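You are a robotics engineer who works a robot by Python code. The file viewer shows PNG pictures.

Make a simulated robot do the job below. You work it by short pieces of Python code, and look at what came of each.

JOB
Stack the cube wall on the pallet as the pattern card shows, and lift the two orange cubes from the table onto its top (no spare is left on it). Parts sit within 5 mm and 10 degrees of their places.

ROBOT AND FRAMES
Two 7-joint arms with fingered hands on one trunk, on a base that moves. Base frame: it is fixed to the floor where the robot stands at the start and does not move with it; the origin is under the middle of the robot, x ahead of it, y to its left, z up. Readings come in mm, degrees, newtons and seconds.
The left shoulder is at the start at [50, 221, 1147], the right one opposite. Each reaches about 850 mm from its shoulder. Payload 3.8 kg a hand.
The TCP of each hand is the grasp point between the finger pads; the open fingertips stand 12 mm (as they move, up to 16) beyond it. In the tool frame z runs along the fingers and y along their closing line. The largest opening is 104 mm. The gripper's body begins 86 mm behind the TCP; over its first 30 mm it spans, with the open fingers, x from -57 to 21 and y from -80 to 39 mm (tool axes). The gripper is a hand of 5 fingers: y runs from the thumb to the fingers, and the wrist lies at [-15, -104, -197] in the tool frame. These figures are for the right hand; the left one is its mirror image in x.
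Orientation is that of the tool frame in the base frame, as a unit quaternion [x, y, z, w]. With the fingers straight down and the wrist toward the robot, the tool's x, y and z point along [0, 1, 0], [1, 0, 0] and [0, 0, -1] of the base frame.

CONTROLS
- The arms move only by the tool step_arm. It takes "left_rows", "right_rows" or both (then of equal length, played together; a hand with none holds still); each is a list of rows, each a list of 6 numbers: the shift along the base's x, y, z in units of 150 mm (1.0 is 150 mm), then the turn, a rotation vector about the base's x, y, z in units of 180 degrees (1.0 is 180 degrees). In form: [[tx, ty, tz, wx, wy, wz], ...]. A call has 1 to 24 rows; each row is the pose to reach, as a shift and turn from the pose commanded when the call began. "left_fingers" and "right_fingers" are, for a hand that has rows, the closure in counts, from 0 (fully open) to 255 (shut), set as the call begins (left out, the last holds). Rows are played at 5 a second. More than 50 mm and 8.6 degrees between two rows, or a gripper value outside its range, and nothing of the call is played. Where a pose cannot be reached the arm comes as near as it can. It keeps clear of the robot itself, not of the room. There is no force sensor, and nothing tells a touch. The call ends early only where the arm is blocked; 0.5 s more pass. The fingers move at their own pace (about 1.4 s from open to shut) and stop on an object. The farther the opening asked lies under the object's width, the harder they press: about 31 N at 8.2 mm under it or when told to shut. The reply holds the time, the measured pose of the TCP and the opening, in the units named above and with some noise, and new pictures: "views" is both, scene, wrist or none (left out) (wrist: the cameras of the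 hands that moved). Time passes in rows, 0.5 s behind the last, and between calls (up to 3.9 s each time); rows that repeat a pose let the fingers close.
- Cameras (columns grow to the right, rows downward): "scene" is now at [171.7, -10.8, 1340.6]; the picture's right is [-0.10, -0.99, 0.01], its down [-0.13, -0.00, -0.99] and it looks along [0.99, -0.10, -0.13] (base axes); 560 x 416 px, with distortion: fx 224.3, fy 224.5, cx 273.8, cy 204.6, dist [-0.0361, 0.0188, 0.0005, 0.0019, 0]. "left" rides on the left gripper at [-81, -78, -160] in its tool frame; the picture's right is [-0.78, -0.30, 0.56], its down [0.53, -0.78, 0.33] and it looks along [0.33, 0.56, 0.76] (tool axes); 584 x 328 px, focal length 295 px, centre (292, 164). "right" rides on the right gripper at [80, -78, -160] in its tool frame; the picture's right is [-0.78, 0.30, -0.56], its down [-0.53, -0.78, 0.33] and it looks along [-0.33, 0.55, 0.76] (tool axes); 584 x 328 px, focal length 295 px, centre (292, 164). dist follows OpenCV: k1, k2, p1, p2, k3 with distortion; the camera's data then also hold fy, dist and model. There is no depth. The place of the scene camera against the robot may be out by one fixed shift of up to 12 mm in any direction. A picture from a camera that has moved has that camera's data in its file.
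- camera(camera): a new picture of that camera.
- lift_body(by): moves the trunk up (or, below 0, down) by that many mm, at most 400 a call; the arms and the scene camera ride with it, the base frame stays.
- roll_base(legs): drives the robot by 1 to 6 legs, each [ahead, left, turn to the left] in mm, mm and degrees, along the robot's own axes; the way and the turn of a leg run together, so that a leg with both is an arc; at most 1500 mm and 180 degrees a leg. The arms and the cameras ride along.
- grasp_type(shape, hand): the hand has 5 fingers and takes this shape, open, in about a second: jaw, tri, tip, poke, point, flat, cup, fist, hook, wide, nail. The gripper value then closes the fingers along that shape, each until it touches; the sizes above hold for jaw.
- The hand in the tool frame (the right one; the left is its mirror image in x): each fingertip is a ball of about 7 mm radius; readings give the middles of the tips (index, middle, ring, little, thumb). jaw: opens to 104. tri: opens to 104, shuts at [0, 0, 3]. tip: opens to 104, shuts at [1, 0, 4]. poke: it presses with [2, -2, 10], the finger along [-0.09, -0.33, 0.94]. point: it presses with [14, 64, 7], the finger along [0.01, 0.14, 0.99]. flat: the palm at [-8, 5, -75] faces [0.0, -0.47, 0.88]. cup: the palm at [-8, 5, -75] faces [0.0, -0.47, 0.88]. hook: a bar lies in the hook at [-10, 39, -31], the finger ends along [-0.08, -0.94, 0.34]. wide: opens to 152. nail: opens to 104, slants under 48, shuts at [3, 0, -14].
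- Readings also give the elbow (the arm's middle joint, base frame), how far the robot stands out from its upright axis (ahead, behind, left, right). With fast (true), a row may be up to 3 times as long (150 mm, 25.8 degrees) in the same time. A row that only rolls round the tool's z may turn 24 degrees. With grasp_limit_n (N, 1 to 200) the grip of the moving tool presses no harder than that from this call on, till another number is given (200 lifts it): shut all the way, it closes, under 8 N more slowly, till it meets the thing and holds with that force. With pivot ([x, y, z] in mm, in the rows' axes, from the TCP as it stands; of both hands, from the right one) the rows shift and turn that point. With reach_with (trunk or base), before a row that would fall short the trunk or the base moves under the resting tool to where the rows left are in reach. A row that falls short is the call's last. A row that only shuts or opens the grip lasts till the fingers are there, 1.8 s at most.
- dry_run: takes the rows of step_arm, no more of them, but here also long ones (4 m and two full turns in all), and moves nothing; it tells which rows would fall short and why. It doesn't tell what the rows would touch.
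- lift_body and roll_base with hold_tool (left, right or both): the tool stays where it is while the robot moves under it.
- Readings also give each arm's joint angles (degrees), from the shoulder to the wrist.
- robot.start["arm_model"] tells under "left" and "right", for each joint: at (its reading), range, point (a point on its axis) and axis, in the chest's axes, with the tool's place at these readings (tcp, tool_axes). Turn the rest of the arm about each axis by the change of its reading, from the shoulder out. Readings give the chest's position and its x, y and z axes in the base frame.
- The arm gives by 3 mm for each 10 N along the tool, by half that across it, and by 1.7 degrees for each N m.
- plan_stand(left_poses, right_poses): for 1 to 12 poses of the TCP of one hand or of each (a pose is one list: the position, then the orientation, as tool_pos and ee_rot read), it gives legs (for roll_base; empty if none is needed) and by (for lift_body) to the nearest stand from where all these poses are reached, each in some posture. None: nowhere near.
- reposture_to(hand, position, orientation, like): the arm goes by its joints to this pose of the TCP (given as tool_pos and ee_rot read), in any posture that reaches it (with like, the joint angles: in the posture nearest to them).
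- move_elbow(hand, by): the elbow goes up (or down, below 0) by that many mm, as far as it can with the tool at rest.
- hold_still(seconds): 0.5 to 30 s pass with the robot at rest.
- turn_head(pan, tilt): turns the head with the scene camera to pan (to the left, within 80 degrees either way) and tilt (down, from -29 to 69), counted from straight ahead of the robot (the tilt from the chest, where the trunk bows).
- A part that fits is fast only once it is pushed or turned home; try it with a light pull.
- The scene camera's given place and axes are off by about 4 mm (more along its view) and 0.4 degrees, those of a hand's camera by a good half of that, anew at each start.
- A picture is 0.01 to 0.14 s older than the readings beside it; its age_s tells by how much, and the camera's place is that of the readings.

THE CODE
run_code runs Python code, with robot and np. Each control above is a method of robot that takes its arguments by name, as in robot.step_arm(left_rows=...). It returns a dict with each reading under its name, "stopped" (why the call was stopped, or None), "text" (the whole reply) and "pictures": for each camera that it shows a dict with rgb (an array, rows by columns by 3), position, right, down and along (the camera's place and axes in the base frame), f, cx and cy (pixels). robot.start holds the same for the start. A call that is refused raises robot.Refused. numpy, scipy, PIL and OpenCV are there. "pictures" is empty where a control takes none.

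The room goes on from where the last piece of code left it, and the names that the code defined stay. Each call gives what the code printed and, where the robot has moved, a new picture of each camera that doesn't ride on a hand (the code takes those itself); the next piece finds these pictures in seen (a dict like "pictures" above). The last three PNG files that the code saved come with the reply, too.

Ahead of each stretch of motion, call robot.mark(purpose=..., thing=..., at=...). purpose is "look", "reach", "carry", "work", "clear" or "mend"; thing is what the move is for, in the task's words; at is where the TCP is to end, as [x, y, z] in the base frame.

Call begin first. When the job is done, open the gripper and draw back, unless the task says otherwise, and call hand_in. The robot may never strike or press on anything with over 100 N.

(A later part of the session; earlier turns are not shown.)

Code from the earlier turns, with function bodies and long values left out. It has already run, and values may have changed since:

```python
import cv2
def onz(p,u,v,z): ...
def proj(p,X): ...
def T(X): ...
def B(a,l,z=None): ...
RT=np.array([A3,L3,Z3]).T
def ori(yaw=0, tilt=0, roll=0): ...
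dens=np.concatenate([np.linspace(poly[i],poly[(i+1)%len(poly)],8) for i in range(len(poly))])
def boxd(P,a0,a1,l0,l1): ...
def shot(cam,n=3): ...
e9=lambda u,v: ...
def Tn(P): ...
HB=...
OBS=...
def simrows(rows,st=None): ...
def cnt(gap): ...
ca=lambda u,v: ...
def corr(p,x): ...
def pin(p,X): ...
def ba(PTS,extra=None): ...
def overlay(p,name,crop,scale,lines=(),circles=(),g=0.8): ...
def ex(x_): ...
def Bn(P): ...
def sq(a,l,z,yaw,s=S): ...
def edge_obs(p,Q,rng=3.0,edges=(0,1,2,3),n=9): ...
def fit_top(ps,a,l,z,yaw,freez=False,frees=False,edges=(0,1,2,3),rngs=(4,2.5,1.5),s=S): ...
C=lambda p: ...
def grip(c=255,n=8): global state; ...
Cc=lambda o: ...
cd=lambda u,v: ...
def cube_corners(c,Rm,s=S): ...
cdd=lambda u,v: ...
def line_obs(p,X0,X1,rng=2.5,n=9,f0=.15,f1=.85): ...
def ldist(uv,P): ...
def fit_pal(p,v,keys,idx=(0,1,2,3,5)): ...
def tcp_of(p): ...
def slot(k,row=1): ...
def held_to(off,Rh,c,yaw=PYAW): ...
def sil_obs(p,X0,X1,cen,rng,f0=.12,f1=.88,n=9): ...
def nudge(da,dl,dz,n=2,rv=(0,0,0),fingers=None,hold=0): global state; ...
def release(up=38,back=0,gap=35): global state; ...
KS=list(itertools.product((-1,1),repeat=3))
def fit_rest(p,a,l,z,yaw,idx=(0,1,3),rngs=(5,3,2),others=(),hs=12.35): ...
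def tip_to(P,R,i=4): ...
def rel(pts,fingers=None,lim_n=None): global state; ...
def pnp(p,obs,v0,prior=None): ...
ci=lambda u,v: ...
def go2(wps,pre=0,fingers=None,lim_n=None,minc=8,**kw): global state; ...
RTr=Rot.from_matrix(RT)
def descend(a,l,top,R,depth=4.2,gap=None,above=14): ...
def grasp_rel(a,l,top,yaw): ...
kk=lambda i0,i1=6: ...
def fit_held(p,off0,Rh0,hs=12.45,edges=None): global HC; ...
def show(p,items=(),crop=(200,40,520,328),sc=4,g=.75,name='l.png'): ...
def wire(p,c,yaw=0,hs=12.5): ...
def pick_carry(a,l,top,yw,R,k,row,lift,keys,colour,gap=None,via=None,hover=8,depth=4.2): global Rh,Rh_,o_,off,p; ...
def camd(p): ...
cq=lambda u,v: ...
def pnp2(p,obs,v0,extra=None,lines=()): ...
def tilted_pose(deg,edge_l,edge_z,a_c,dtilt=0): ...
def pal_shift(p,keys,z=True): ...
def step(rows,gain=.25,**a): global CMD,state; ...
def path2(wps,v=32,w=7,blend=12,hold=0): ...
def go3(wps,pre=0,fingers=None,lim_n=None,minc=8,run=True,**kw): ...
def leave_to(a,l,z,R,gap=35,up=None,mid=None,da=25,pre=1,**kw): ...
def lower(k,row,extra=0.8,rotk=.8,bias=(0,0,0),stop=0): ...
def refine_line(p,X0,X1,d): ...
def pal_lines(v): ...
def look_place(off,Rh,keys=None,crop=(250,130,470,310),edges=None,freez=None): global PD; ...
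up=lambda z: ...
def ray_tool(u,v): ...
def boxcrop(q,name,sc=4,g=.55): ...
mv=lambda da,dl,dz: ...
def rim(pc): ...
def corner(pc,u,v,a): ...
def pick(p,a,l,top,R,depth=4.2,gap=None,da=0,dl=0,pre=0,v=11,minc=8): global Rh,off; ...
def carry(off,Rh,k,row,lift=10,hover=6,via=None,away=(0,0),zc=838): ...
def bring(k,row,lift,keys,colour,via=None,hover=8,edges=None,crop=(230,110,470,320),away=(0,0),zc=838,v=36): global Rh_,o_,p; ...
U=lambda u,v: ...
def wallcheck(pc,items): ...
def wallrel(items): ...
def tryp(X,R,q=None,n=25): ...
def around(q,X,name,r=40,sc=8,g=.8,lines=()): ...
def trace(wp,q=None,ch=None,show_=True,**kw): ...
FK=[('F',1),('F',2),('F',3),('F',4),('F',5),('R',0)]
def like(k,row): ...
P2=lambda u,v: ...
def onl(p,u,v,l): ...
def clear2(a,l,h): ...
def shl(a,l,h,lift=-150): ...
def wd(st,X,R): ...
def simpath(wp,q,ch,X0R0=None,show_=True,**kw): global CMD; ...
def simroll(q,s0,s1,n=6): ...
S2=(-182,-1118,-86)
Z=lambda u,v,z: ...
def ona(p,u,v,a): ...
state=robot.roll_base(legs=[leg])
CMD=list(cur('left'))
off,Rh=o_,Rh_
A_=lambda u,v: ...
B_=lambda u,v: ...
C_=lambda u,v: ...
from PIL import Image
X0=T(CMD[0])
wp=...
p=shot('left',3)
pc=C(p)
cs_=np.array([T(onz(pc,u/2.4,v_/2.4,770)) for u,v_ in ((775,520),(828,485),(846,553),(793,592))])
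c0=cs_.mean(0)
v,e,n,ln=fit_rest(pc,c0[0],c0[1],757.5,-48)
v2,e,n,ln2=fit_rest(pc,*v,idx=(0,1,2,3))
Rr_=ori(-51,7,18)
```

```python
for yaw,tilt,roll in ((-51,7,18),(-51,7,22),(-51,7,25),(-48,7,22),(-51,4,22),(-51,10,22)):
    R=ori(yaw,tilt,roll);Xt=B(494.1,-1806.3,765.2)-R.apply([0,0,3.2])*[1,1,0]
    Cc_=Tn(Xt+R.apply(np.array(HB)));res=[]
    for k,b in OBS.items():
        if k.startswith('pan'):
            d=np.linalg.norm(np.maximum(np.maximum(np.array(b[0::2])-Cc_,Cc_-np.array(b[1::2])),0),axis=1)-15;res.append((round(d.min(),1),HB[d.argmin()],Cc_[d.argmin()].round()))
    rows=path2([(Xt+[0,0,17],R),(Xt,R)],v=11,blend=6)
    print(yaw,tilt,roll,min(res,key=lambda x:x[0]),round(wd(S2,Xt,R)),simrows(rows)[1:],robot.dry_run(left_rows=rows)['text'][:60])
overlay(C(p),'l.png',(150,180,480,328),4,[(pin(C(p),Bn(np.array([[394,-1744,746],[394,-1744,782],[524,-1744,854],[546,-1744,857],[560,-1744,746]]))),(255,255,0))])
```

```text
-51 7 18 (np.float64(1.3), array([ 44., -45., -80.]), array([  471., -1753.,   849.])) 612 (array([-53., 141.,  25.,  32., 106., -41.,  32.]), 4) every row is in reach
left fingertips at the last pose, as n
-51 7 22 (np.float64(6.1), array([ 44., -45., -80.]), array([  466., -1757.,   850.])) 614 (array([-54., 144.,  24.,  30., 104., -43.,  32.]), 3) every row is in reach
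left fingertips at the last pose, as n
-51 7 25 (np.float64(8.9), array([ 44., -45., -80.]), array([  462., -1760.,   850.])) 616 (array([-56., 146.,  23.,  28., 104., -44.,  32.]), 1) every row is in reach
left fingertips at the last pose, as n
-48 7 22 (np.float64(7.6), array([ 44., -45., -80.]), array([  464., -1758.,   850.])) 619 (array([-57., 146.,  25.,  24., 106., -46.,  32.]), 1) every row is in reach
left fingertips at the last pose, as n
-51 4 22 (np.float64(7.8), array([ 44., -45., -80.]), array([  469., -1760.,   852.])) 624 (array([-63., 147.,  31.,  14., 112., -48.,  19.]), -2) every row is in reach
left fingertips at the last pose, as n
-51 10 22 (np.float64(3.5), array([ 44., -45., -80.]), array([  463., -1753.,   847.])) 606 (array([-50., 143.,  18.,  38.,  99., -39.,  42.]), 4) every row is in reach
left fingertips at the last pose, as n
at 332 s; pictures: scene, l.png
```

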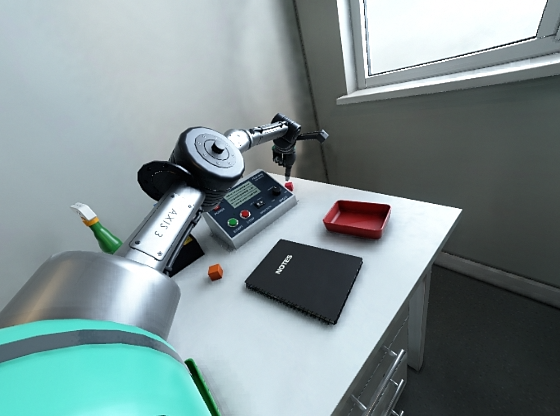

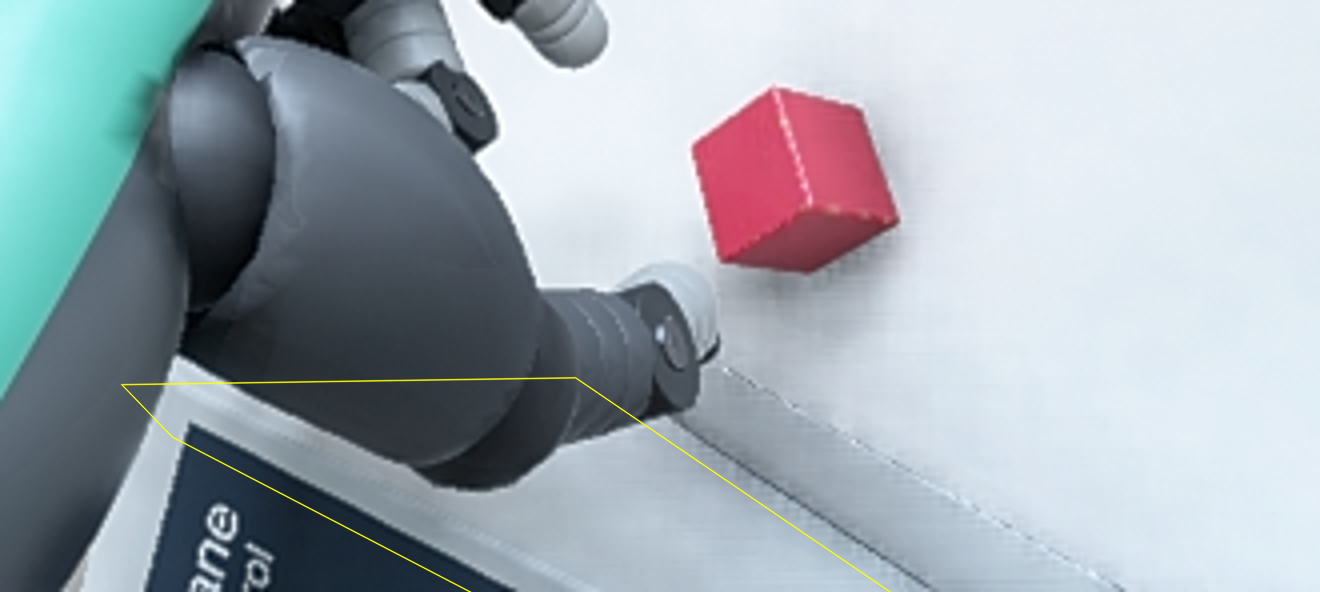

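```python
HB0=np.array(HB).copy()
HB=np.array([h for h in HB0 if tuple(h)!=(44,-45,-80)]+[[44,-25,-90],[0,-38,-45],[0,-45,-62]])
Rr_=ori(-51,7,21)
Xt=B(494.1,-1806.3,765.2)-Rr_.apply([0,0,3.2])*[1,1,0];Cc_=Tn(Xt+Rr_.apply(np.array(HB)));res=[]
for i,c in enumerate(Cc_):
    res.append((round(min(np.linalg.norm(np.maximum(np.maximum(np.array(b[0::2])-c,c-np.array(b[1::2])),0))-15 for k,b in OBS.items() if k.startswith('pan')),1),tuple(HB[i])))
print(sorted(res)[:5])
robot.mark(purpose='reach',thing='loose red cube on the table',at=B(494,-1806,766).tolist())
pick(p,494.8,-1805.9,770.5,Rr_,depth=4.6)
p=shot('left',3);pc=C(p)
v,e,n,ln=fit_rest(pc,494.8,-1805.9,758,-51);print(v,e,n,T(tcp_of(p)[0]))
overlay(pc,'l.png',(180,110,470,328),4,[ln])
```

```text
[(np.float64(14.7), (np.float64(17.0), np.float64(-45.0), np.float64(-80.0))), (np.float64(15.8), (np.float64(0.0), np.float64(-45.0), np.float64(-62.0))), (np.float64(18.2), (np.float64(44.0), np.float64(-25.0), np.float64(-90.0))), (np.float64(18.6), (np.float64(0.0), np.float64(-38.0), np.float64(-45.0))), (np.float64(19.9), (np.float64(44.0), np.float64(0.0), np.float64(-40.0)))]
rows 6 clear [(15, 'pan5', 'hand'), (16, 'pan6', 'hand'), (16, 'pan7', 'hand')] lim 4 
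stopped None | t 334.2 | TCP [  492.6 -1805.5   764.7] gap 38.6 | q [-54. 143.  25.  30. 104. -42.  32.] elbow [  221. -1454.   998.] | base [ -188.6 -1119.2] -86.9 trunk [-72.0, 384.0]
   off cmd [-1.   1.3 -0.5] tips [-0.5, 25.8, 4.1] [0.5, -26.8, 3.0]
[  493.4 -1806.2   758.    -57.4] 0.42 [8, 9, 9, 9, 9, 9] [  495.4 -1805.6   766.4]
at 334 s; pictures: scene, l.png
```

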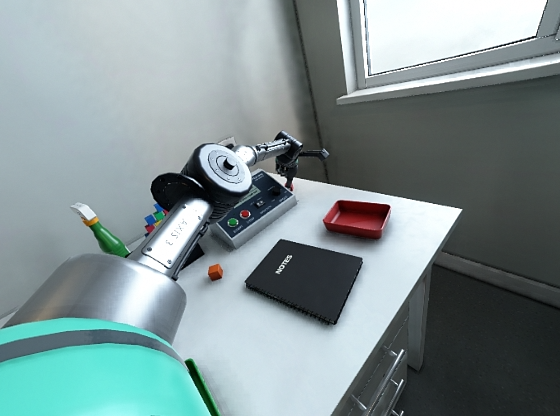

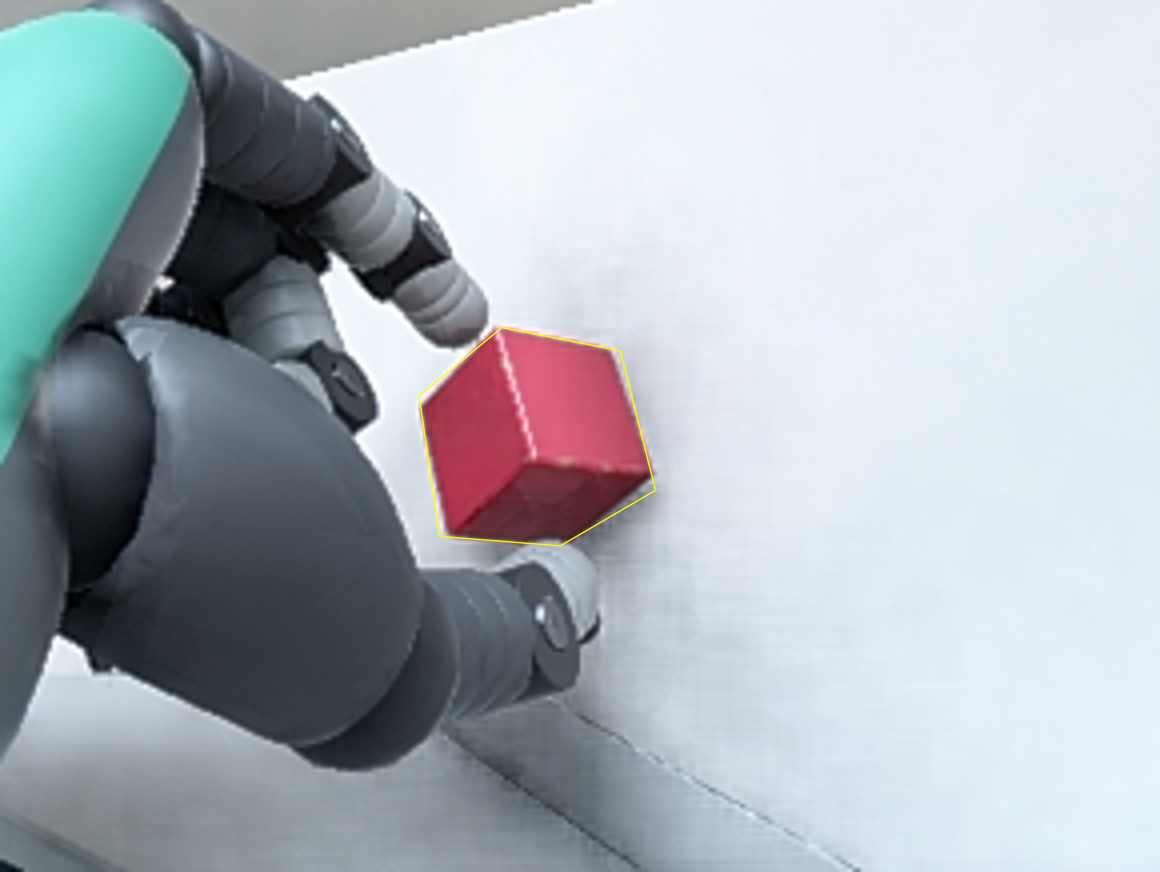

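```python
for hs in (12.35,12.0,11.6):
    v2,e,n,ln2=fit_rest(pc,494,-1806,757,-51,idx=(0,1,2,3),hs=hs);print(hs,v2,e,n,'tool',tcp_of(p)[1].inv().apply(B(*v2[:3])-tcp_of(p)[0]))
v2,e,n,ln2=fit_rest(pc,494,-1806,757,-51,idx=(0,1,2,3))
overlay(pc,'l.png',(250,160,390,280),8,[ln2])
print(off)
```

```text
12.35 [  499.  -1806.    753.8   -50.4] 0.07 [9, 9, 9, 9, 9, 9] tool [-2.2  1.  12.9]
12.0 [  494.4 -1806.4   757.3   -50.4] 0.07 [9, 9, 9, 9, 9, 9] tool [-4.4 -1.2  8. ]
11.6 [  489.2 -1806.7   761.3   -50.4] 0.07 [9, 9, 9, 9, 9, 9] tool [-6.8 -3.7  2.4]
[-1.7 -0.5  7.7]
at 334 s; pictures: l.png
```

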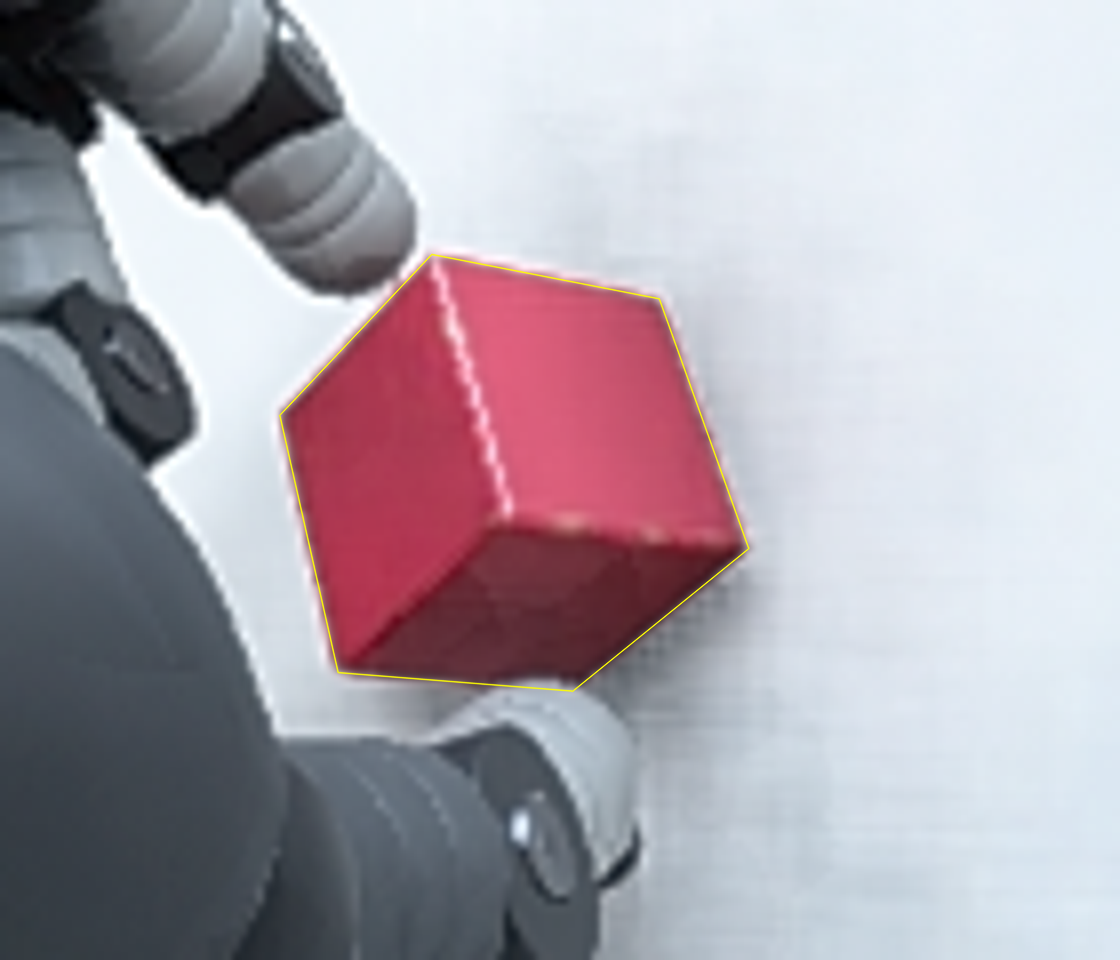

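```python
off=np.array([-4.2,0,7.6]);X0=T(CMD[0]);Rg=CMD[1]
Xt,Rt=held_to(off,Rh,slot(2.5,4));at,lt,zt=T(Xt);print(T(Xt),wd(S2,Xt,Rt),wd(S2,Xt+[0,0,35],Rt))
wp=[(B(X0[0]-1,X0[1]-1,X0[2]+22),Rg,18),(B(488,-1806,900),Rg,36),(B(580,-1640,915),ori(-28,7,21)),(B(690,lt-22,905),Rt),(B(at,lt,zt+42),Rt,24),(B(at,lt,zt+31),Rt,13)]
go3(wp,pre=2,run=False,blend=22,v=42)
o=trace(wp,blend=22,v=42)
```

```text
[  731.4 -1385.9   846.6] 601.8910712845114 606.1021672967903
rows 22 clear [(14, 'pan5', 'hand'), (14, 'pan6', 'hand'), (14, 'pan7', 'hand')] lim 3 [ -3. 111.  -7.  34.  85. -64.  38.]
[  494. -1805.   777.] [-53. 143.  25.  30. 105. -43.  31.] [  221. -1453.  1004.] (16, 'pan6', 'hand')
[  491. -1805.   834.] [-47. 143.  25.  30. 105. -48.  27.] [  220. -1449.  1029.] (31, 'pan13', 'hand')
[  492. -1799.   898.] [-43. 144.  27.  26. 107. -54.  20.] [  215. -1446.  1049.] (83, 'pan13', 'hand')
[  528. -1733.   909.] [-29. 137.  18.  43.  98. -57.  33.] [  245. -1399.  1085.] (70, 'panT', 'hand')
[  567. -1663.   915.] [-18. 131.  10.  51.  93. -61.  40.] [  266. -1359.  1099.] (76, 'panT', 'hand')
[  603. -1591.   915.] [ -7. 126.   2.  56.  88. -65.  45.] [  284. -1320.  1103.] (80, 'panT', 'hand')
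[  638. -1518.   912.] [  3. 121.  -7.  57.  83. -68.  48.] [  298. -1285.  1098.] (83, 'panT', 'hand')
[  672. -1445.   909.] [ 12. 117. -16.  54.  81. -70.  48.] [  307. -1259.  1088.] (104, 'wall', 'hand')
[  709. -1396.   900.] [ 10. 114. -16.  44.  81. -69.  43.] [  315. -1260.  1069.] (67, 'wall', 'hand')
[  732. -1384.   885.] [ -3. 111.  -7.  33.  85. -65.  38.] [  319. -1279.  1047.] (44, 'wall', 'hand')
[  732. -1384.   880.] [ -3. 111.  -7.  34.  85. -64.  38.] [  319. -1277.  1046.] (44, 'wall', 'hand')
at 334 s; pictures: scene
```

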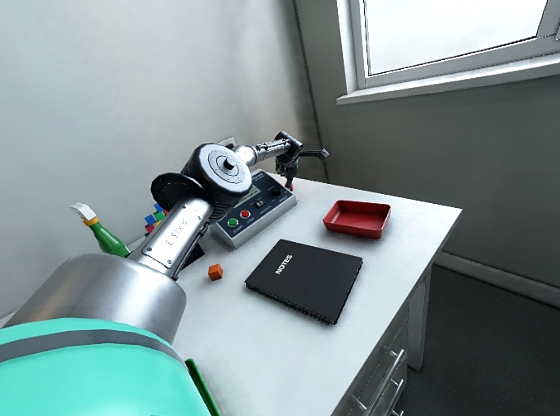

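```python
robot.mark(purpose='carry',thing='red cube to its place in the wall',at=B(*slot(2.5,4)).tolist())
go3(wp,pre=2,fingers=255,lim_n=9,blend=22,v=42)
p,o_,Rh_=look_place(off,Rh,FK,crop=(230,110,470,328));print('to go',slot(2.5,4)+PD-HC[0])
```

```text
rows 22 clear [(14, 'pan5', 'hand'), (14, 'pan6', 'hand'), (14, 'pan7', 'hand')] lim 3 
stopped None | t 339.7 | TCP [  732.  -1383.7   878. ] gap 21.9 | q [ -2. 110.  -6.  35.  82. -65.  39.] elbow [  321. -1274.  1046.] | base [ -188.6 -1119.2] -86.9 trunk [-72.0, 384.0]
   off cmd [0.6 2.2 0.4] tips [-1.1, 17.2, 4.1] [0.4, -19.4, 3.4]
held off [-2.3 -1.1 12.9] centre [  732.6 -1381.6   865.3] rot [ 1.4 -1.3  0.1] res 0.14 [9, 9, 9, 9, 9]
cam TCP - reply [ 0.1 -0.4  0.2] - cmd [0.6 1.3 0.5]
pallet shift [-1.2  1.3  0.2] 0.21
to go [ -1.3  -4.2 -27. ]
at 340 s; pictures: scene, l.png
```

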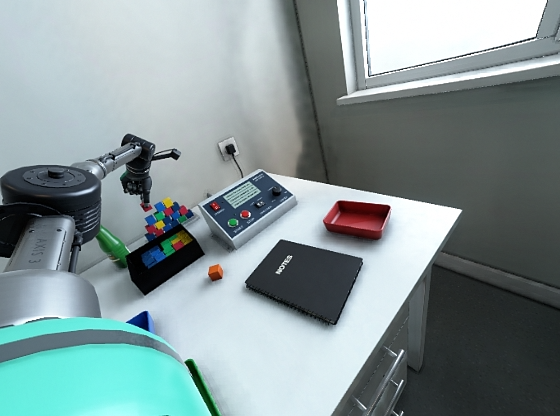

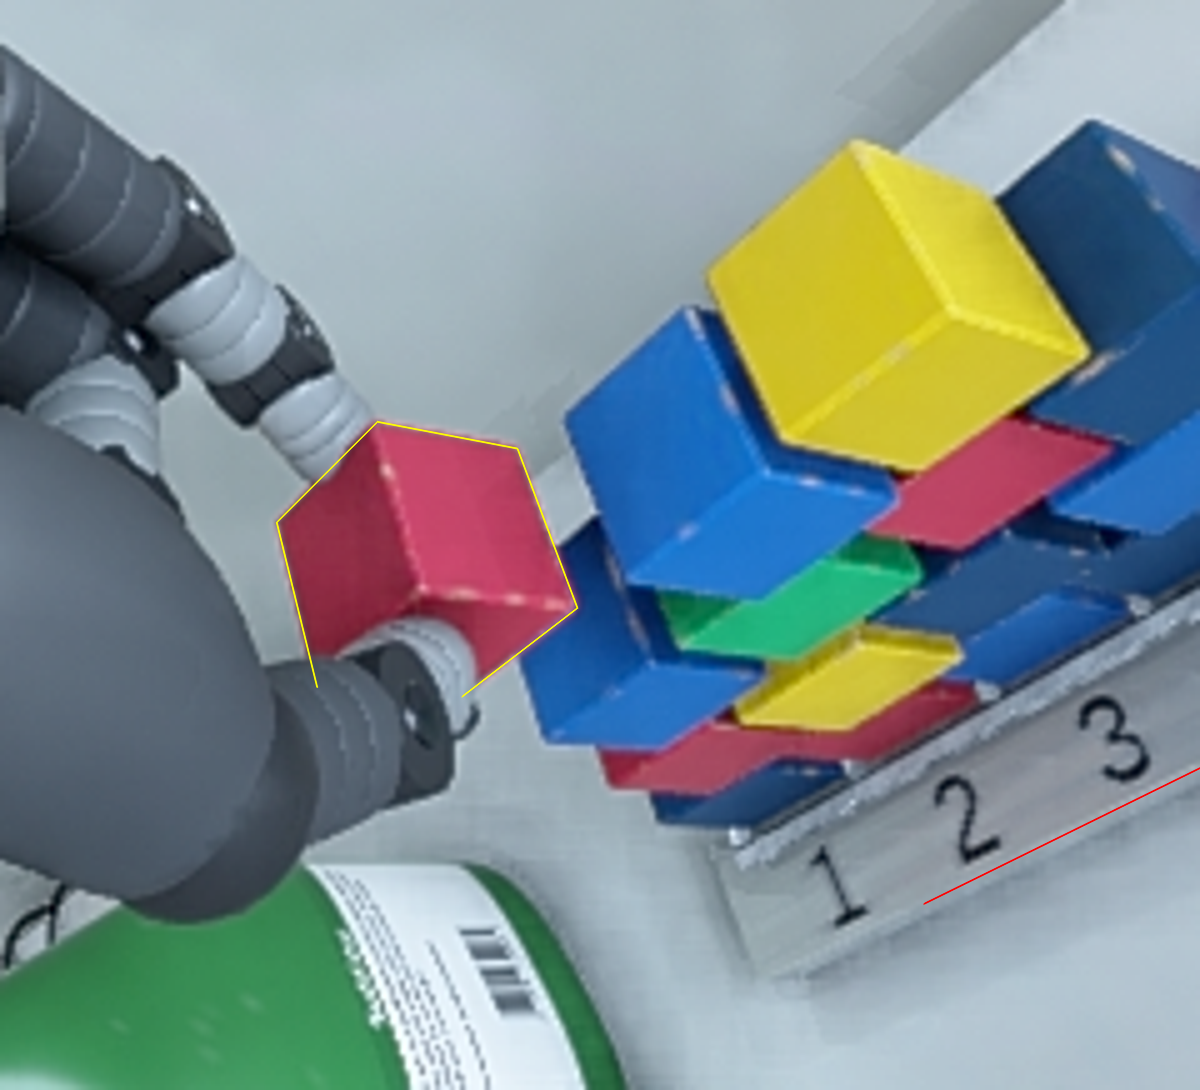

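```python
tips=np.array(state['left_fingertips']);mid=(tips[0]+tips[4])/2;print(mid)
ax=Rh_.apply([1,0,0]);print(ax,'tip span along the face normal',(tips[0]-tips[4])@ax)
for hs in (12.45,12.2,12.0):
    o2,R2,_=fit_held(p,o_,Rh_,hs=hs);print(hs,(o2-mid)@ax)
o_,Rh_,_=fit_held(p,o_,Rh_)
pc=C(p)
for k,row in ((3.5,4),(4.5,4),(2,3)):
    s=slot(k,row)+PD
    print(k,row,fit_top(pc,s[0],s[1],s[2]+12.5,0)[0][:4]-[*s[:2],0,0])
ps=shot('scene',8)
def wirec(c,yaw=0):
    P=B(*c)+np.array(KS)*12.5@RT.T;uv=np.array([proj(ps,x) for x in P]).reshape(-1,2);return (uv[cv2.convexHull(uv.astype(np.float32),returnPoints=False)[:,0]],(255,255,0))
uv=np.array(proj(ps,B(*slot(3,4)))).ravel();crop=(int(uv[0]-28),int(uv[1]-24),int(uv[0]+28),int(uv[1]+20))
overlay(ps,'s.png',crop,20,[wirec(c) for c in (HC[0]-PD,slot(3.5,4),slot(4.5,4),slot(2,3))])
```

```text
[-0.4 -1.1  3.8]
[-0.   1.   0.1] tip span along the face normal 36.524759691420776
held off [-2.1 -1.  13.2] centre [  732.8 -1381.4   865.1] rot [ 1.7 -1.3  0. ] res 0.17 [9, 9, 9, 9, 9]
12.45 1.0597449263118728
held off [-3.4 -2.1 10.5] centre [  731.4 -1383.5   867. ] rot [ 2.2 -1.3 -0.3] res 0.24 [9, 9, 9, 9, 9]
12.2 -0.28184866237891015
held off [-4.6 -3.4  7.7] centre [  729.9 -1385.6   869.1] rot [ 2.2 -1.4 -0.3] res 0.24 [9, 9, 9, 9, 9]
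12.0 -1.752144650830145
held off [-2.1 -1.  13.2] centre [  732.8 -1381.4   865.1] rot [ 1.7 -1.3  0. ] res 0.17 [9, 9, 9, 9, 9]
3.5 4 [  1.9   0.6 850.8  -0.5]
4.5 4 [  3.1   2.4 850.8  -1.6]
2 3 [ -3.4   2.1 825.8  -2.2]
at 340 s; pictures: s.png
```

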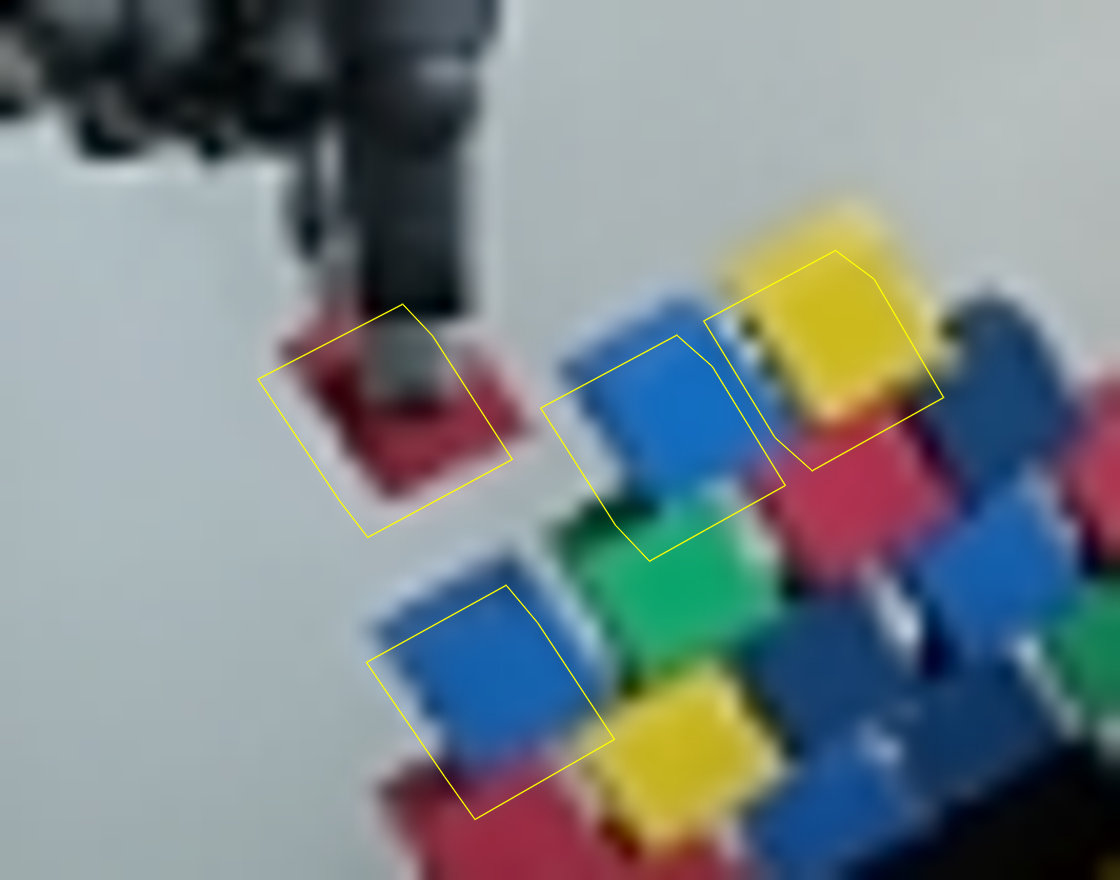

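```python
o_,Rh_,_=fit_held(p,o_,Rh_,hs=12.28);off,Rh=o_,Rh_
lower(2.5,4,extra=0,bias=(-.5,.5,0),rotk=.7,stop=6.5)
p,o_,Rh_=look_place(off,Rh,FK,crop=(230,110,470,328));o_,Rh_,_=fit_held(p,o_,Rh_,hs=12.28);print('to go',slot(2.5,4)+PD-HC[0])
wallrel([(3.5,4),(4.5,4)])
```

```text
held off [-2.9 -1.6 11.6] centre [  732.  -1382.6   866.2] rot [ 2.2 -1.4 -0.3] res 0.24 [9, 9, 9, 9, 9]
correction [ -1.2  -2.7 -21.4] [-1.5  1.   0. ]
stopped None | t 341.0 | TCP [  730.7 -1388.5   857.1] gap 21.9 | q [ -2. 108.  -6.  36.  82. -64.  41.] elbow [  320. -1273.  1036.] | base [ -188.6 -1119.2] -86.9 trunk [-72.0, 384.0]
   off cmd [ 0.2 -0.8  0.7] tips [-1.1, 17.2, 4.1] [0.4, -19.4, 3.4]
held off [-1.8 -1.  13.5] centre [  731.5 -1385.2   844. ] rot [0.5 0.3 0.6] res 0.11 [9, 4, 3, 9, 9]
cam TCP - reply [0.2 0.5 0.3] - cmd [ 0.4 -0.2  0.9]
pallet shift [-1.5  0.7  0.4] 0.32
held off [-1.7 -1.1 13.2] centre [  731.3 -1385.2   844.3] rot [3.2 2.2 1.9] res 0.16 [9, 4, 2, 9, 9]
to go [-0.3 -1.2 -5.8]
(3.5, 4) [2.2 2.5] -0.6 0.11 [[0, 5, 9, 9]]
(4.5, 4) [0. 0.] 0.0 0.0 [[0, 0, 0, 0]]
at 341 s; pictures: scene, l.png
```

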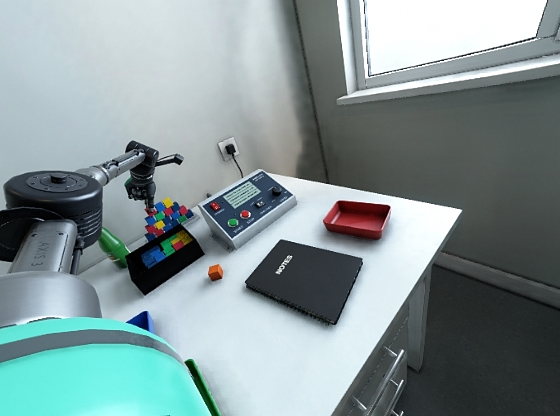

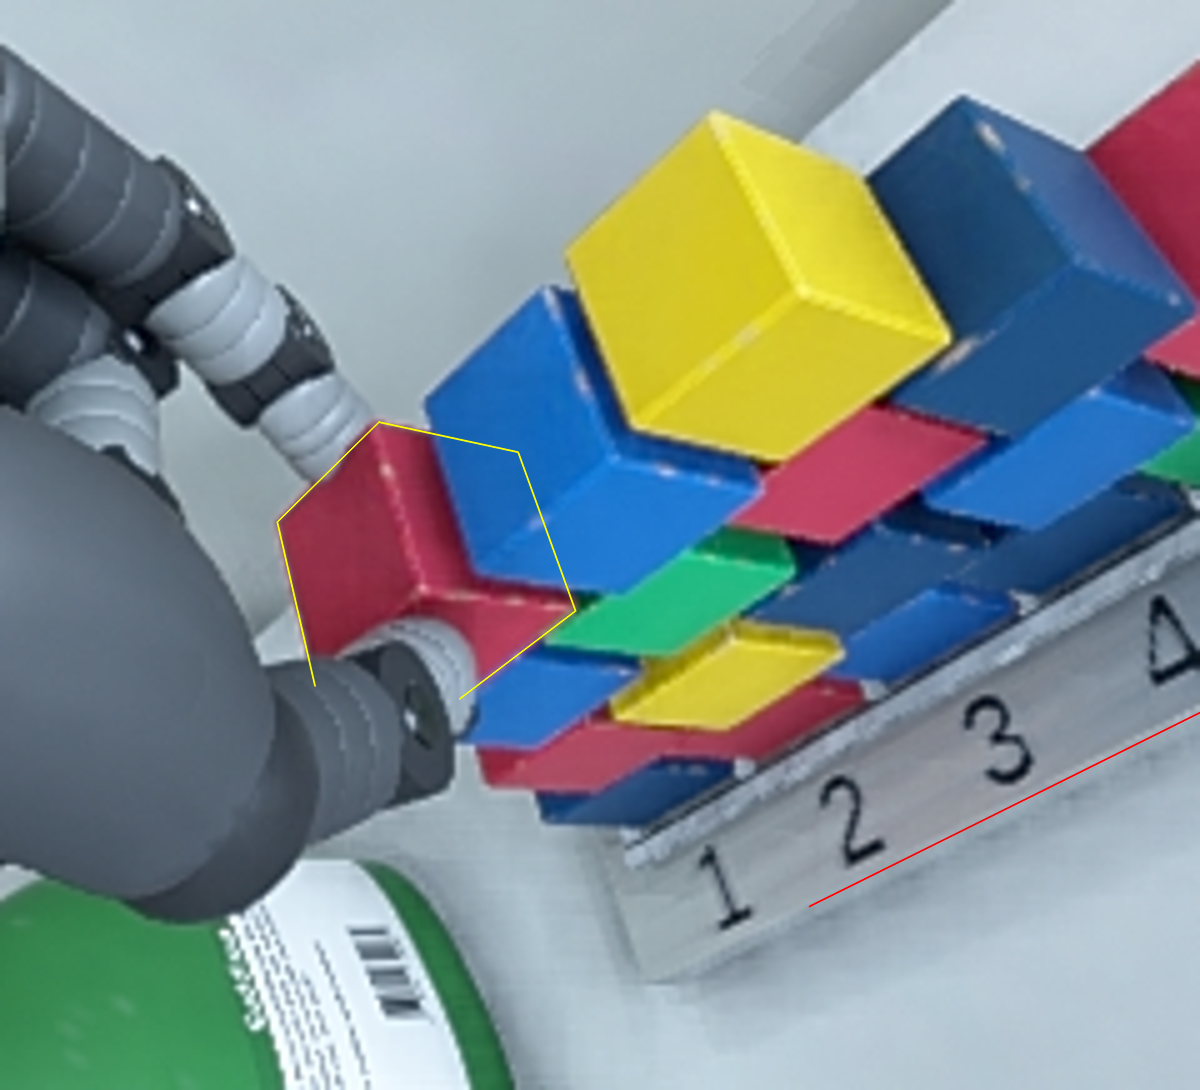

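```python
Xp,Rp_=tcp_of(p);HC=(T(Xp+Rp_.apply(off)),np.degrees((RTr.inv()*Rp_*Rh).as_rotvec()));print(HC,slot(2.5,4)+PD-HC[0])
d=slot(2.5,4)+PD-HC[0]
step([mv(0,.2,-2.4),mv(0,.3,-4.4),mv(0,.3,-4.6)],gain=.1)
p=shot('left',3);Xp,Rp_=tcp_of(p);print(T(Xp+Rp_.apply(off)))
overlay(C(p),'l.png',(260,150,400,290),8)
```

```text
(array([  730.7, -1386.8,   845.4]), array([ 0.8, -0.8,  0.2])) [ 0.3  0.4 -6.9]
stopped None | t 341.7 | TCP [  730.6 -1387.8   854.9] gap 21.9 | q [ -2. 108.  -6.  36.  81. -64.  42.] elbow [  325. -1272.  1035.] | base [ -188.6 -1119.2] -86.9 trunk [-72.0, 384.0]
   off cmd [ 0.  -0.4  3.1] tips [-1.1, 17.2, 4.1] [0.4, -19.4, 3.4]
[  729.9 -1387.7   842.1]
at 342 s; pictures: scene, l.png
```

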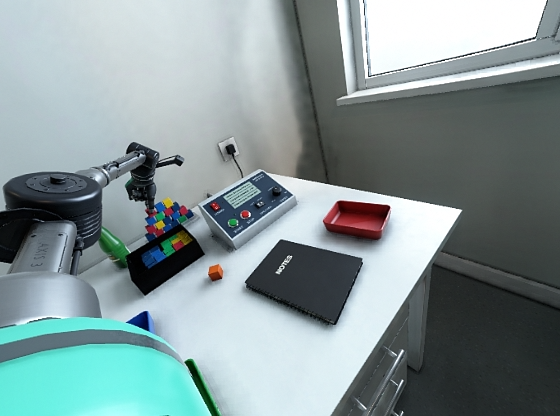

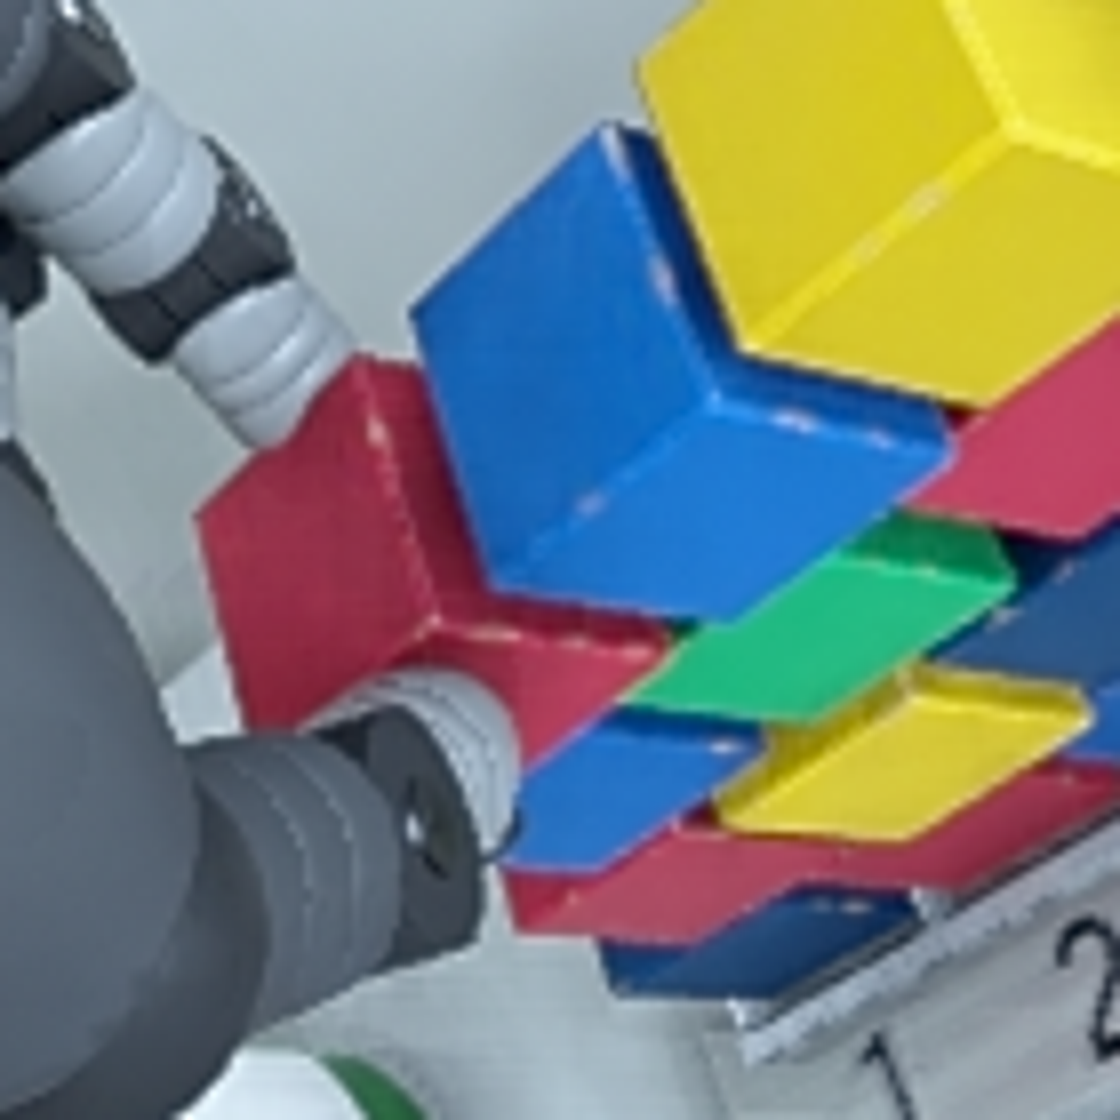

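```python
print(dens.min(0),dens.max(0),len(dens));print(dens[cv2.convexHull(dens.astype(np.float32),returnPoints=False)[:,0]].round())
for lift in (-100,-150,-185,-220): print(lift,T(shl(0,0,-90,lift)).round())
# for each heading and l: the farthest-in a with 18 mm clearance
cand=[]
for h in range(-90,31,5):
    for l in range(-1500,-2101,-20):
        lo,hi=-520,-60
        best=None
        for a in range(-520,-60,6):
            if clear2(a,l,h)>=18: best=a
        if best is not None: cand.append((best,l,h))
print(len(cand))
XO=B(720,-1797,766)
for ytr in ((10,7,0),(10,7,15),(10,7,-15),(10,12,0),(10,15,0),(10,20,0),(-80,7,30),(-80,7,40),(-80,0,45)):
    R=ori(*ytr)
    for lift in (-150,-220):
        r=sorted((round(wd((*c,lift),XO,R)),c) for c in cand);print(ytr,lift,r[:4])
```

```text
[-349. -293.] [232. 293.] 176
[[ 230.   43.]
 [ 228.  100.]
 [ 226.  117.]
 [ 223.  151.]
 [ 222.  160.]
 [ 210.  194.]
 [ 208.  200.]
 [ 204.  210.]
 [ 182.  270.]
 [ 175.  277.]
 [ 161.  290.]
 [ 158.  293.]
 [ 139.  293.]
 [ 129.  293.]
 [  90.  292.]
 [  79.  291.]
 [  56.  289.]
 [  10.  284.]
 [  -6.  278.]
 [ -84.  246.]
 [-100.  240.]
 [-191.  183.]
 [-237.  154.]
 [-260.  140.]
 [-280.  117.]
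 [-320.   71.]
 [-330.   60.]
 [-333.   51.]
 [-344.   17.]
 [-349.    0.]
 [-344.  -17.]
 [-333.  -51.]
 [-330.  -60.]
 [-320.  -71.]
 [-280. -117.]
 [-260. -140.]
 [-237. -154.]
 [-191. -183.]
 [-100. -240.]
 [ -84. -246.]
 [  -6. -278.]
 [  10. -284.]
 [  56. -289.]
 [  79. -291.]
 [  90. -292.]
 [ 129. -293.]
 [ 139. -293.]
 [ 158. -293.]
 [ 161. -290.]
 [ 175. -277.]
 [ 182. -270.]
 [ 204. -210.]
 [ 208. -200.]
 [ 210. -194.]
 [ 222. -160.]
 [ 223. -151.]
 [ 226. -117.]
 [ 228. -100.]
 [ 230.  -43.]
 [ 232.    0.]]
-100 [ 221.  -98. 1029.]
-150 [ 221. -120.  967.]
-185 [ 221. -134.  923.]
-220 [ 221. -148.  877.]
369
(10, 7, 0) -150 [(569, (-148, -2080, -65)), (573, (-124, -2100, -70)), (575, (-178, -2060, -60)), (577, (-142, -2080, -70))]
(10, 7, 0) -220 [(577, (-190, -2060, -55)), (577, (-148, -2080, -65)), (578, (-178, -2060, -60)), (586, (-172, -2060, -65))]
(10, 7, 15) -150 [(553, (-148, -2080, -65)), (554, (-124, -2100, -70)), (560, (-142, -2080, -70)), (564, (-178, -2060, -60))]
(10, 7, 15) -220 [(558, (-148, -2080, -65)), (564, (-178, -2060, -60)), (564, (-124, -2100, -70)), (565, (-190, -2060, -55))]
(10, 7, -15) -150 [(590, (-148, -2080, -65)), (592, (-178, -2060, -60)), (594, (-190, -2060, -55)), (598, (-124, -2100, -70))]
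(10, 7, -15) -220 [(593, (-190, -2060, -55)), (596, (-178, -2060, -60)), (598, (-148, -2080, -65)), (601, (-262, -1840, -35))]
(10, 12, 0) -150 [(555, (-148, -2080, -65)), (560, (-124, -2100, -70)), (561, (-178, -2060, -60)), (563, (-142, -2080, -70))]
(10, 12, 0) -220 [(561, (-190, -2060, -55)), (561, (-148, -2080, -65)), (562, (-178, -2060, -60)), (570, (-172, -2060, -65))]
(10, 15, 0) -150 [(547, (-148, -2080, -65)), (553, (-178, -2060, -60)), (553, (-124, -2100, -70)), (556, (-190, -2060, -55))]
(10, 15, 0) -220 [(552, (-190, -2060, -55)), (552, (-148, -2080, -65)), (553, (-178, -2060, -60)), (562, (-172, -2060, -65))]
(10, 20, 0) -150 [(536, (-148, -2080, -65)), (541, (-178, -2060, -60)), (542, (-124, -2100, -70)), (544, (-190, -2060, -55))]
(10, 20, 0) -220 [(538, (-190, -2060, -55)), (539, (-178, -2060, -60)), (539, (-148, -2080, -65)), (548, (-172, -2060, -65))]
(-80, 7, 30) -150 [(653, (-262, -1840, -35)), (653, (-190, -2060, -55)), (653, (-178, -2060, -60)), (654, (-148, -2080, -65))]
(-80, 7, 30) -220 [(632, (-262, -1840, -35)), (637, (-274, -1820, -40)), (640, (-280, -1820, -45)), (643, (-286, -1800, -50))]
(-80, 7, 40) -150 [(625, (-262, -1840, -35)), (626, (-190, -2060, -55)), (627, (-178, -2060, -60)), (628, (-274, -1820, -40))]
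(-80, 7, 40) -220 [(602, (-262, -1840, -35)), (606, (-274, -1820, -40)), (609, (-280, -1820, -45)), (612, (-286, -1800, -50))]
(-80, 0, 45) -150 [(606, (-190, -2060, -55)), (606, (-178, -2060, -60)), (607, (-148, -2080, -65)), (614, (-262, -1840, -35))]
(-80, 0, 45) -220 [(590, (-262, -1840, -35)), (595, (-274, -1820, -40)), (597, (-280, -1820, -45)), (600, (-286, -1800, -50))]
at 342 s; pictures: none, as the robot has not moved
```

```python
def amax(l,h,m):
    best=None
    for a in range(-420,-200,3):
        if clear2(a,l,h)>=m: best=a
    return best
def parts(a,l,h):
    c,s_=np.cos(np.radians(h)),np.sin(np.radians(h));P=dens@np.array([[c,s_],[-s_,c]])+[a,l]
    return dict(cab=round(boxd(P,60,700,-1785,-1328)),handle=round(boxd(P,8,70,-1650,-1458)),leg=round(boxd(P,45,100,-1880,-1825)),bench=round(boxd(P,-2000,-560,-2400,-1843)))
for m in (22,32):
    cand=[(amax(l,h,m),l,h) for h in range(-95,1,5) for l in range(-1560,-1861,-15)];cand=[c for c in cand if c[0] is not None]
    for tilt in (12,15,18):
        for lift in (-150,-190,-220):
            r=sorted((min((round(wd((*c,lift),XO,ori(10,tilt,ro))),ro) for ro in (-10,0,10)),c) for c in cand);print(m,tilt,lift,r[:3],parts(*r[0][1]))
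```

```text
22 12 -150 [((651, -10), (-288, -1650, -95)), ((654, -10), (-291, -1635, -95)), ((655, -10), (-303, -1620, -90))] {'cab': 65, 'handle': 24, 'leg': 54, 'bench': 27}
22 12 -190 [((652, -10), (-288, -1650, -95)), ((654, -10), (-312, -1605, -85)), ((654, -10), (-303, -1620, -90))] {'cab': 65, 'handle': 24, 'leg': 54, 'bench': 27}
22 12 -220 [((654, -10), (-312, -1605, -85)), ((656, -10), (-303, -1620, -90)), ((656, -10), (-303, -1605, -90))] {'cab': 66, 'handle': 25, 'leg': 95, 'bench': 31}
22 15 -150 [((643, -10), (-288, -1650, -95)), ((646, -10), (-291, -1635, -95)), ((647, -10), (-303, -1620, -90))] {'cab': 65, 'handle': 24, 'leg': 54, 'bench': 27}
22 15 -190 [((644, -10), (-288, -1650, -95)), ((645, -10), (-312, -1605, -85)), ((645, -10), (-303, -1620, -90))] {'cab': 65, 'handle': 24, 'leg': 54, 'bench': 27}
22 15 -220 [((645, -10), (-312, -1605, -85)), ((647, -10), (-303, -1620, -90)), ((647, -10), (-303, -1605, -90))] {'cab': 66, 'handle': 25, 'leg': 95, 'bench': 31}
22 18 -150 [((636, -10), (-288, -1650, -95)), ((638, -10), (-291, -1635, -95)), ((640, -10), (-303, -1620, -90))] {'cab': 65, 'handle': 24, 'leg': 54, 'bench': 27}
22 18 -190 [((636, -10), (-288, -1650, -95)), ((637, -10), (-312, -1605, -85)), ((637, -10), (-303, -1620, -90))] {'cab': 65, 'handle': 24, 'leg': 54, 'bench': 27}
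22 18 -220 [((637, -10), (-312, -1605, -85)), ((638, -10), (-303, -1620, -90)), ((638, -10), (-288, -1650, -95))] {'cab': 66, 'handle': 25, 'leg': 95, 'bench': 31}
32 12 -150 [((665, -10), (-312, -1605, -90)), ((666, -10), (-303, -1635, -95)), ((669, -10), (-315, -1590, -90))] {'cab': 79, 'handle': 33, 'leg': 89, 'bench': 45}
32 12 -190 [((663, -10), (-312, -1605, -90)), ((667, -10), (-324, -1590, -85)), ((667, -10), (-315, -1590, -90))] {'cab': 79, 'handle': 33, 'leg': 89, 'bench': 45}
32 12 -220 [((665, -10), (-312, -1605, -90)), ((667, -10), (-324, -1590, -85)), ((668, -10), (-324, -1575, -85))] {'cab': 79, 'handle': 33, 'leg': 89, 'bench': 45}
32 15 -150 [((657, -10), (-312, -1605, -90)), ((658, -10), (-303, -1635, -95)), ((661, -10), (-306, -1620, -95))] {'cab': 79, 'handle': 33, 'leg': 89, 'bench': 45}
32 15 -190 [((655, -10), (-312, -1605, -90)), ((658, -10), (-303, -1635, -95)), ((659, -10), (-324, -1590, -85))] {'cab': 79, 'handle': 33, 'leg': 89, 'bench': 45}
32 15 -220 [((656, -10), (-312, -1605, -90)), ((658, -10), (-324, -1590, -85)), ((659, -10), (-324, -1575, -85))] {'cab': 79, 'handle': 33, 'leg': 89, 'bench': 45}
32 18 -150 [((650, -10), (-312, -1605, -90)), ((650, -10), (-303, -1635, -95)), ((654, -10), (-315, -1590, -90))] {'cab': 79, 'handle': 33, 'leg': 89, 'bench': 45}
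32 18 -190 [((647, -10), (-312, -1605, -90)), ((650, -10), (-303, -1635, -95)), ((651, -10), (-324, -1590, -85))] {'cab': 79, 'handle': 33, 'leg': 89, 'bench': 45}
32 18 -220 [((648, -10), (-312, -1605, -90)), ((650, -10), (-324, -1590, -85)), ((651, -10), (-324, -1575, -85))] {'cab': 79, 'handle': 33, 'leg': 89, 'bench': 45}
at 342 s; pictures: none, as the robot has not moved
```

```python
def after(legs):
    x,y,h=state['robot x, y, heading']
    for f_,s_,t_ in legs:
        dh=np.radians(t_);m=np.radians(h)+dh/2;k=np.sinc(dh/2/np.pi)
        x+=k*(f_*np.cos(m)-s_*np.sin(m));y+=k*(f_*np.sin(m)+s_*np.cos(m));h+=t_
    return (*T(np.array([x,y,0]))[:2].round(),round(h-32.3,1))
for ytr in ((10,7,0),(10,15,0),(10,25,0)):
    r=robot.plan_stand(left_poses=[XO.tolist()+ori(*ytr).as_quat().tolist()])
    print(ytr,{k:v for k,v in r.items() if k in('legs','by')},r['text'][:200])
    if r.get('legs'): s=after(r['legs']);print('   ',s,parts(*s))
for m in (14,17,20):
    cand=[(amax(l,h,m),l,h) for h in range(-90,-14,5) for l in range(-1680,-1861,-12)];cand=[c for c in cand if c[0] is not None]
    for lift in (-150,-200):
        r=sorted((round(wd((*c,lift),XO,ori(10,12,0))),c) for c in cand);print(m,lift,r[:5],parts(*r[0][1]))
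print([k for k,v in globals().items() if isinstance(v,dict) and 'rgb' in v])
```

```text
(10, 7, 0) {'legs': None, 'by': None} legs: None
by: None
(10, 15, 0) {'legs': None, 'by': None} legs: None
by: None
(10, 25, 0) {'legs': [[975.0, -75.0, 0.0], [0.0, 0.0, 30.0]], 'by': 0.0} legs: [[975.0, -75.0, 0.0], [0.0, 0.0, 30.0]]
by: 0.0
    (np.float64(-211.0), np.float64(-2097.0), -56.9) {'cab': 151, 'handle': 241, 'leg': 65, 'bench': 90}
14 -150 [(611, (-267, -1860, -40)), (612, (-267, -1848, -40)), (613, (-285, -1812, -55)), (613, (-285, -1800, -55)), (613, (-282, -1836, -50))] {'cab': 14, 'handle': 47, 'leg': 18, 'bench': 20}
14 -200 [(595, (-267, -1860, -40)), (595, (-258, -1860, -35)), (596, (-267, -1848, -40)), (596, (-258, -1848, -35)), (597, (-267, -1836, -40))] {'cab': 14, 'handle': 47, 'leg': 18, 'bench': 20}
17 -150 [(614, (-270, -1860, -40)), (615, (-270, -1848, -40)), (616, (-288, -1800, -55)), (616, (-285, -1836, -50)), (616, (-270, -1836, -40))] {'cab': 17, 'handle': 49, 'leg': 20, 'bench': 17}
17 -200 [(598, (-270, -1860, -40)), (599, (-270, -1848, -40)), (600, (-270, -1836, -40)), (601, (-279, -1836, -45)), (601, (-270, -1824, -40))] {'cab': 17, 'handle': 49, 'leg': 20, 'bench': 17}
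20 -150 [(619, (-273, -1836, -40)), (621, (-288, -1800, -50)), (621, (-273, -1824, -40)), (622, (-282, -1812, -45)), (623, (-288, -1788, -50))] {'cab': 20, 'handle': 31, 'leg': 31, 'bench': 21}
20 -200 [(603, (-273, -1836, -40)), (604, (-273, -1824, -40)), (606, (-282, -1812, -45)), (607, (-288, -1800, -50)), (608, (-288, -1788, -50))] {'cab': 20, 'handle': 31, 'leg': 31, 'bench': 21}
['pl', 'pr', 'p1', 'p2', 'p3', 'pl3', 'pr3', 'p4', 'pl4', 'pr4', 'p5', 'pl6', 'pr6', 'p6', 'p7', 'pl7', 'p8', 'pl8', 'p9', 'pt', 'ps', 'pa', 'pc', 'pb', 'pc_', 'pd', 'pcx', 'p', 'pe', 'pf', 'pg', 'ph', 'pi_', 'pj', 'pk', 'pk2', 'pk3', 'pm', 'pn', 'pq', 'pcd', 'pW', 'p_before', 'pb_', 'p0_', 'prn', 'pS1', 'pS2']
at 342 s; pictures: scene
```

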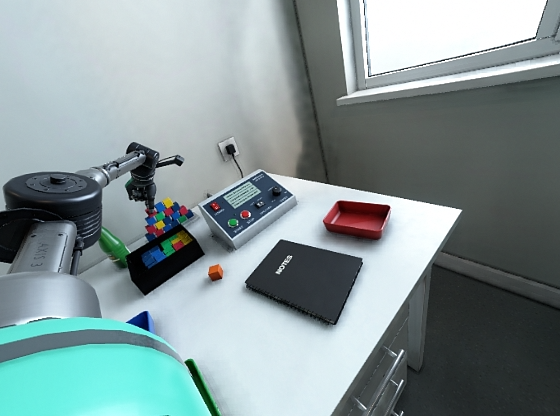

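```python
from PIL import ImageDraw
names=[k for k,v in globals().items() if isinstance(v,dict) and 'rgb' in v and v['rgb'].shape[0]==416]
uniq=[];
for k in names:
    if not any(globals()[k] is globals()[u] for u in uniq): uniq.append(k)
print([(k,T(np.array(globals()[k]['position'])).round().tolist()) for k in uniq])
W_,H_=420,312;sheet=Image.new('RGB',(W_*4,H_*((len(uniq)+3)//4)))
for i,k in enumerate(uniq):
    im=Image.fromarray(np.uint8(255*(globals()[k]['rgb']/255.)**.75)).resize((W_,H_));ImageDraw.Draw(im).text((4,4),k,fill=(255,0,0));sheet.paste(im,(W_*(i%4),H_*(i//4)))
sheet.save('s.png')
```

```text
[('p1', [-288.0, -121.0, 1285.0]), ('p2', [-377.0, -172.0, 1301.0]), ('p3', [-269.0, -699.0, 1299.0]), ('p4', [-241.0, -1354.0, 1282.0]), ('p5', [-287.0, -1341.0, 1234.0]), ('p6', [-160.0, -1341.0, 935.0]), ('p7', [-225.0, -1356.0, 1037.0]), ('p8', [-80.0, -1350.0, 1037.0]), ('p9', [9.0, -1341.0, 1111.0]), ('ps', [-94.0, -1355.0, 1112.0]), ('pS1', [-211.0, -1340.0, 1110.0]), ('pS2', [-94.0, -1356.0, 1110.0])]
at 342 s; pictures: s.png
```

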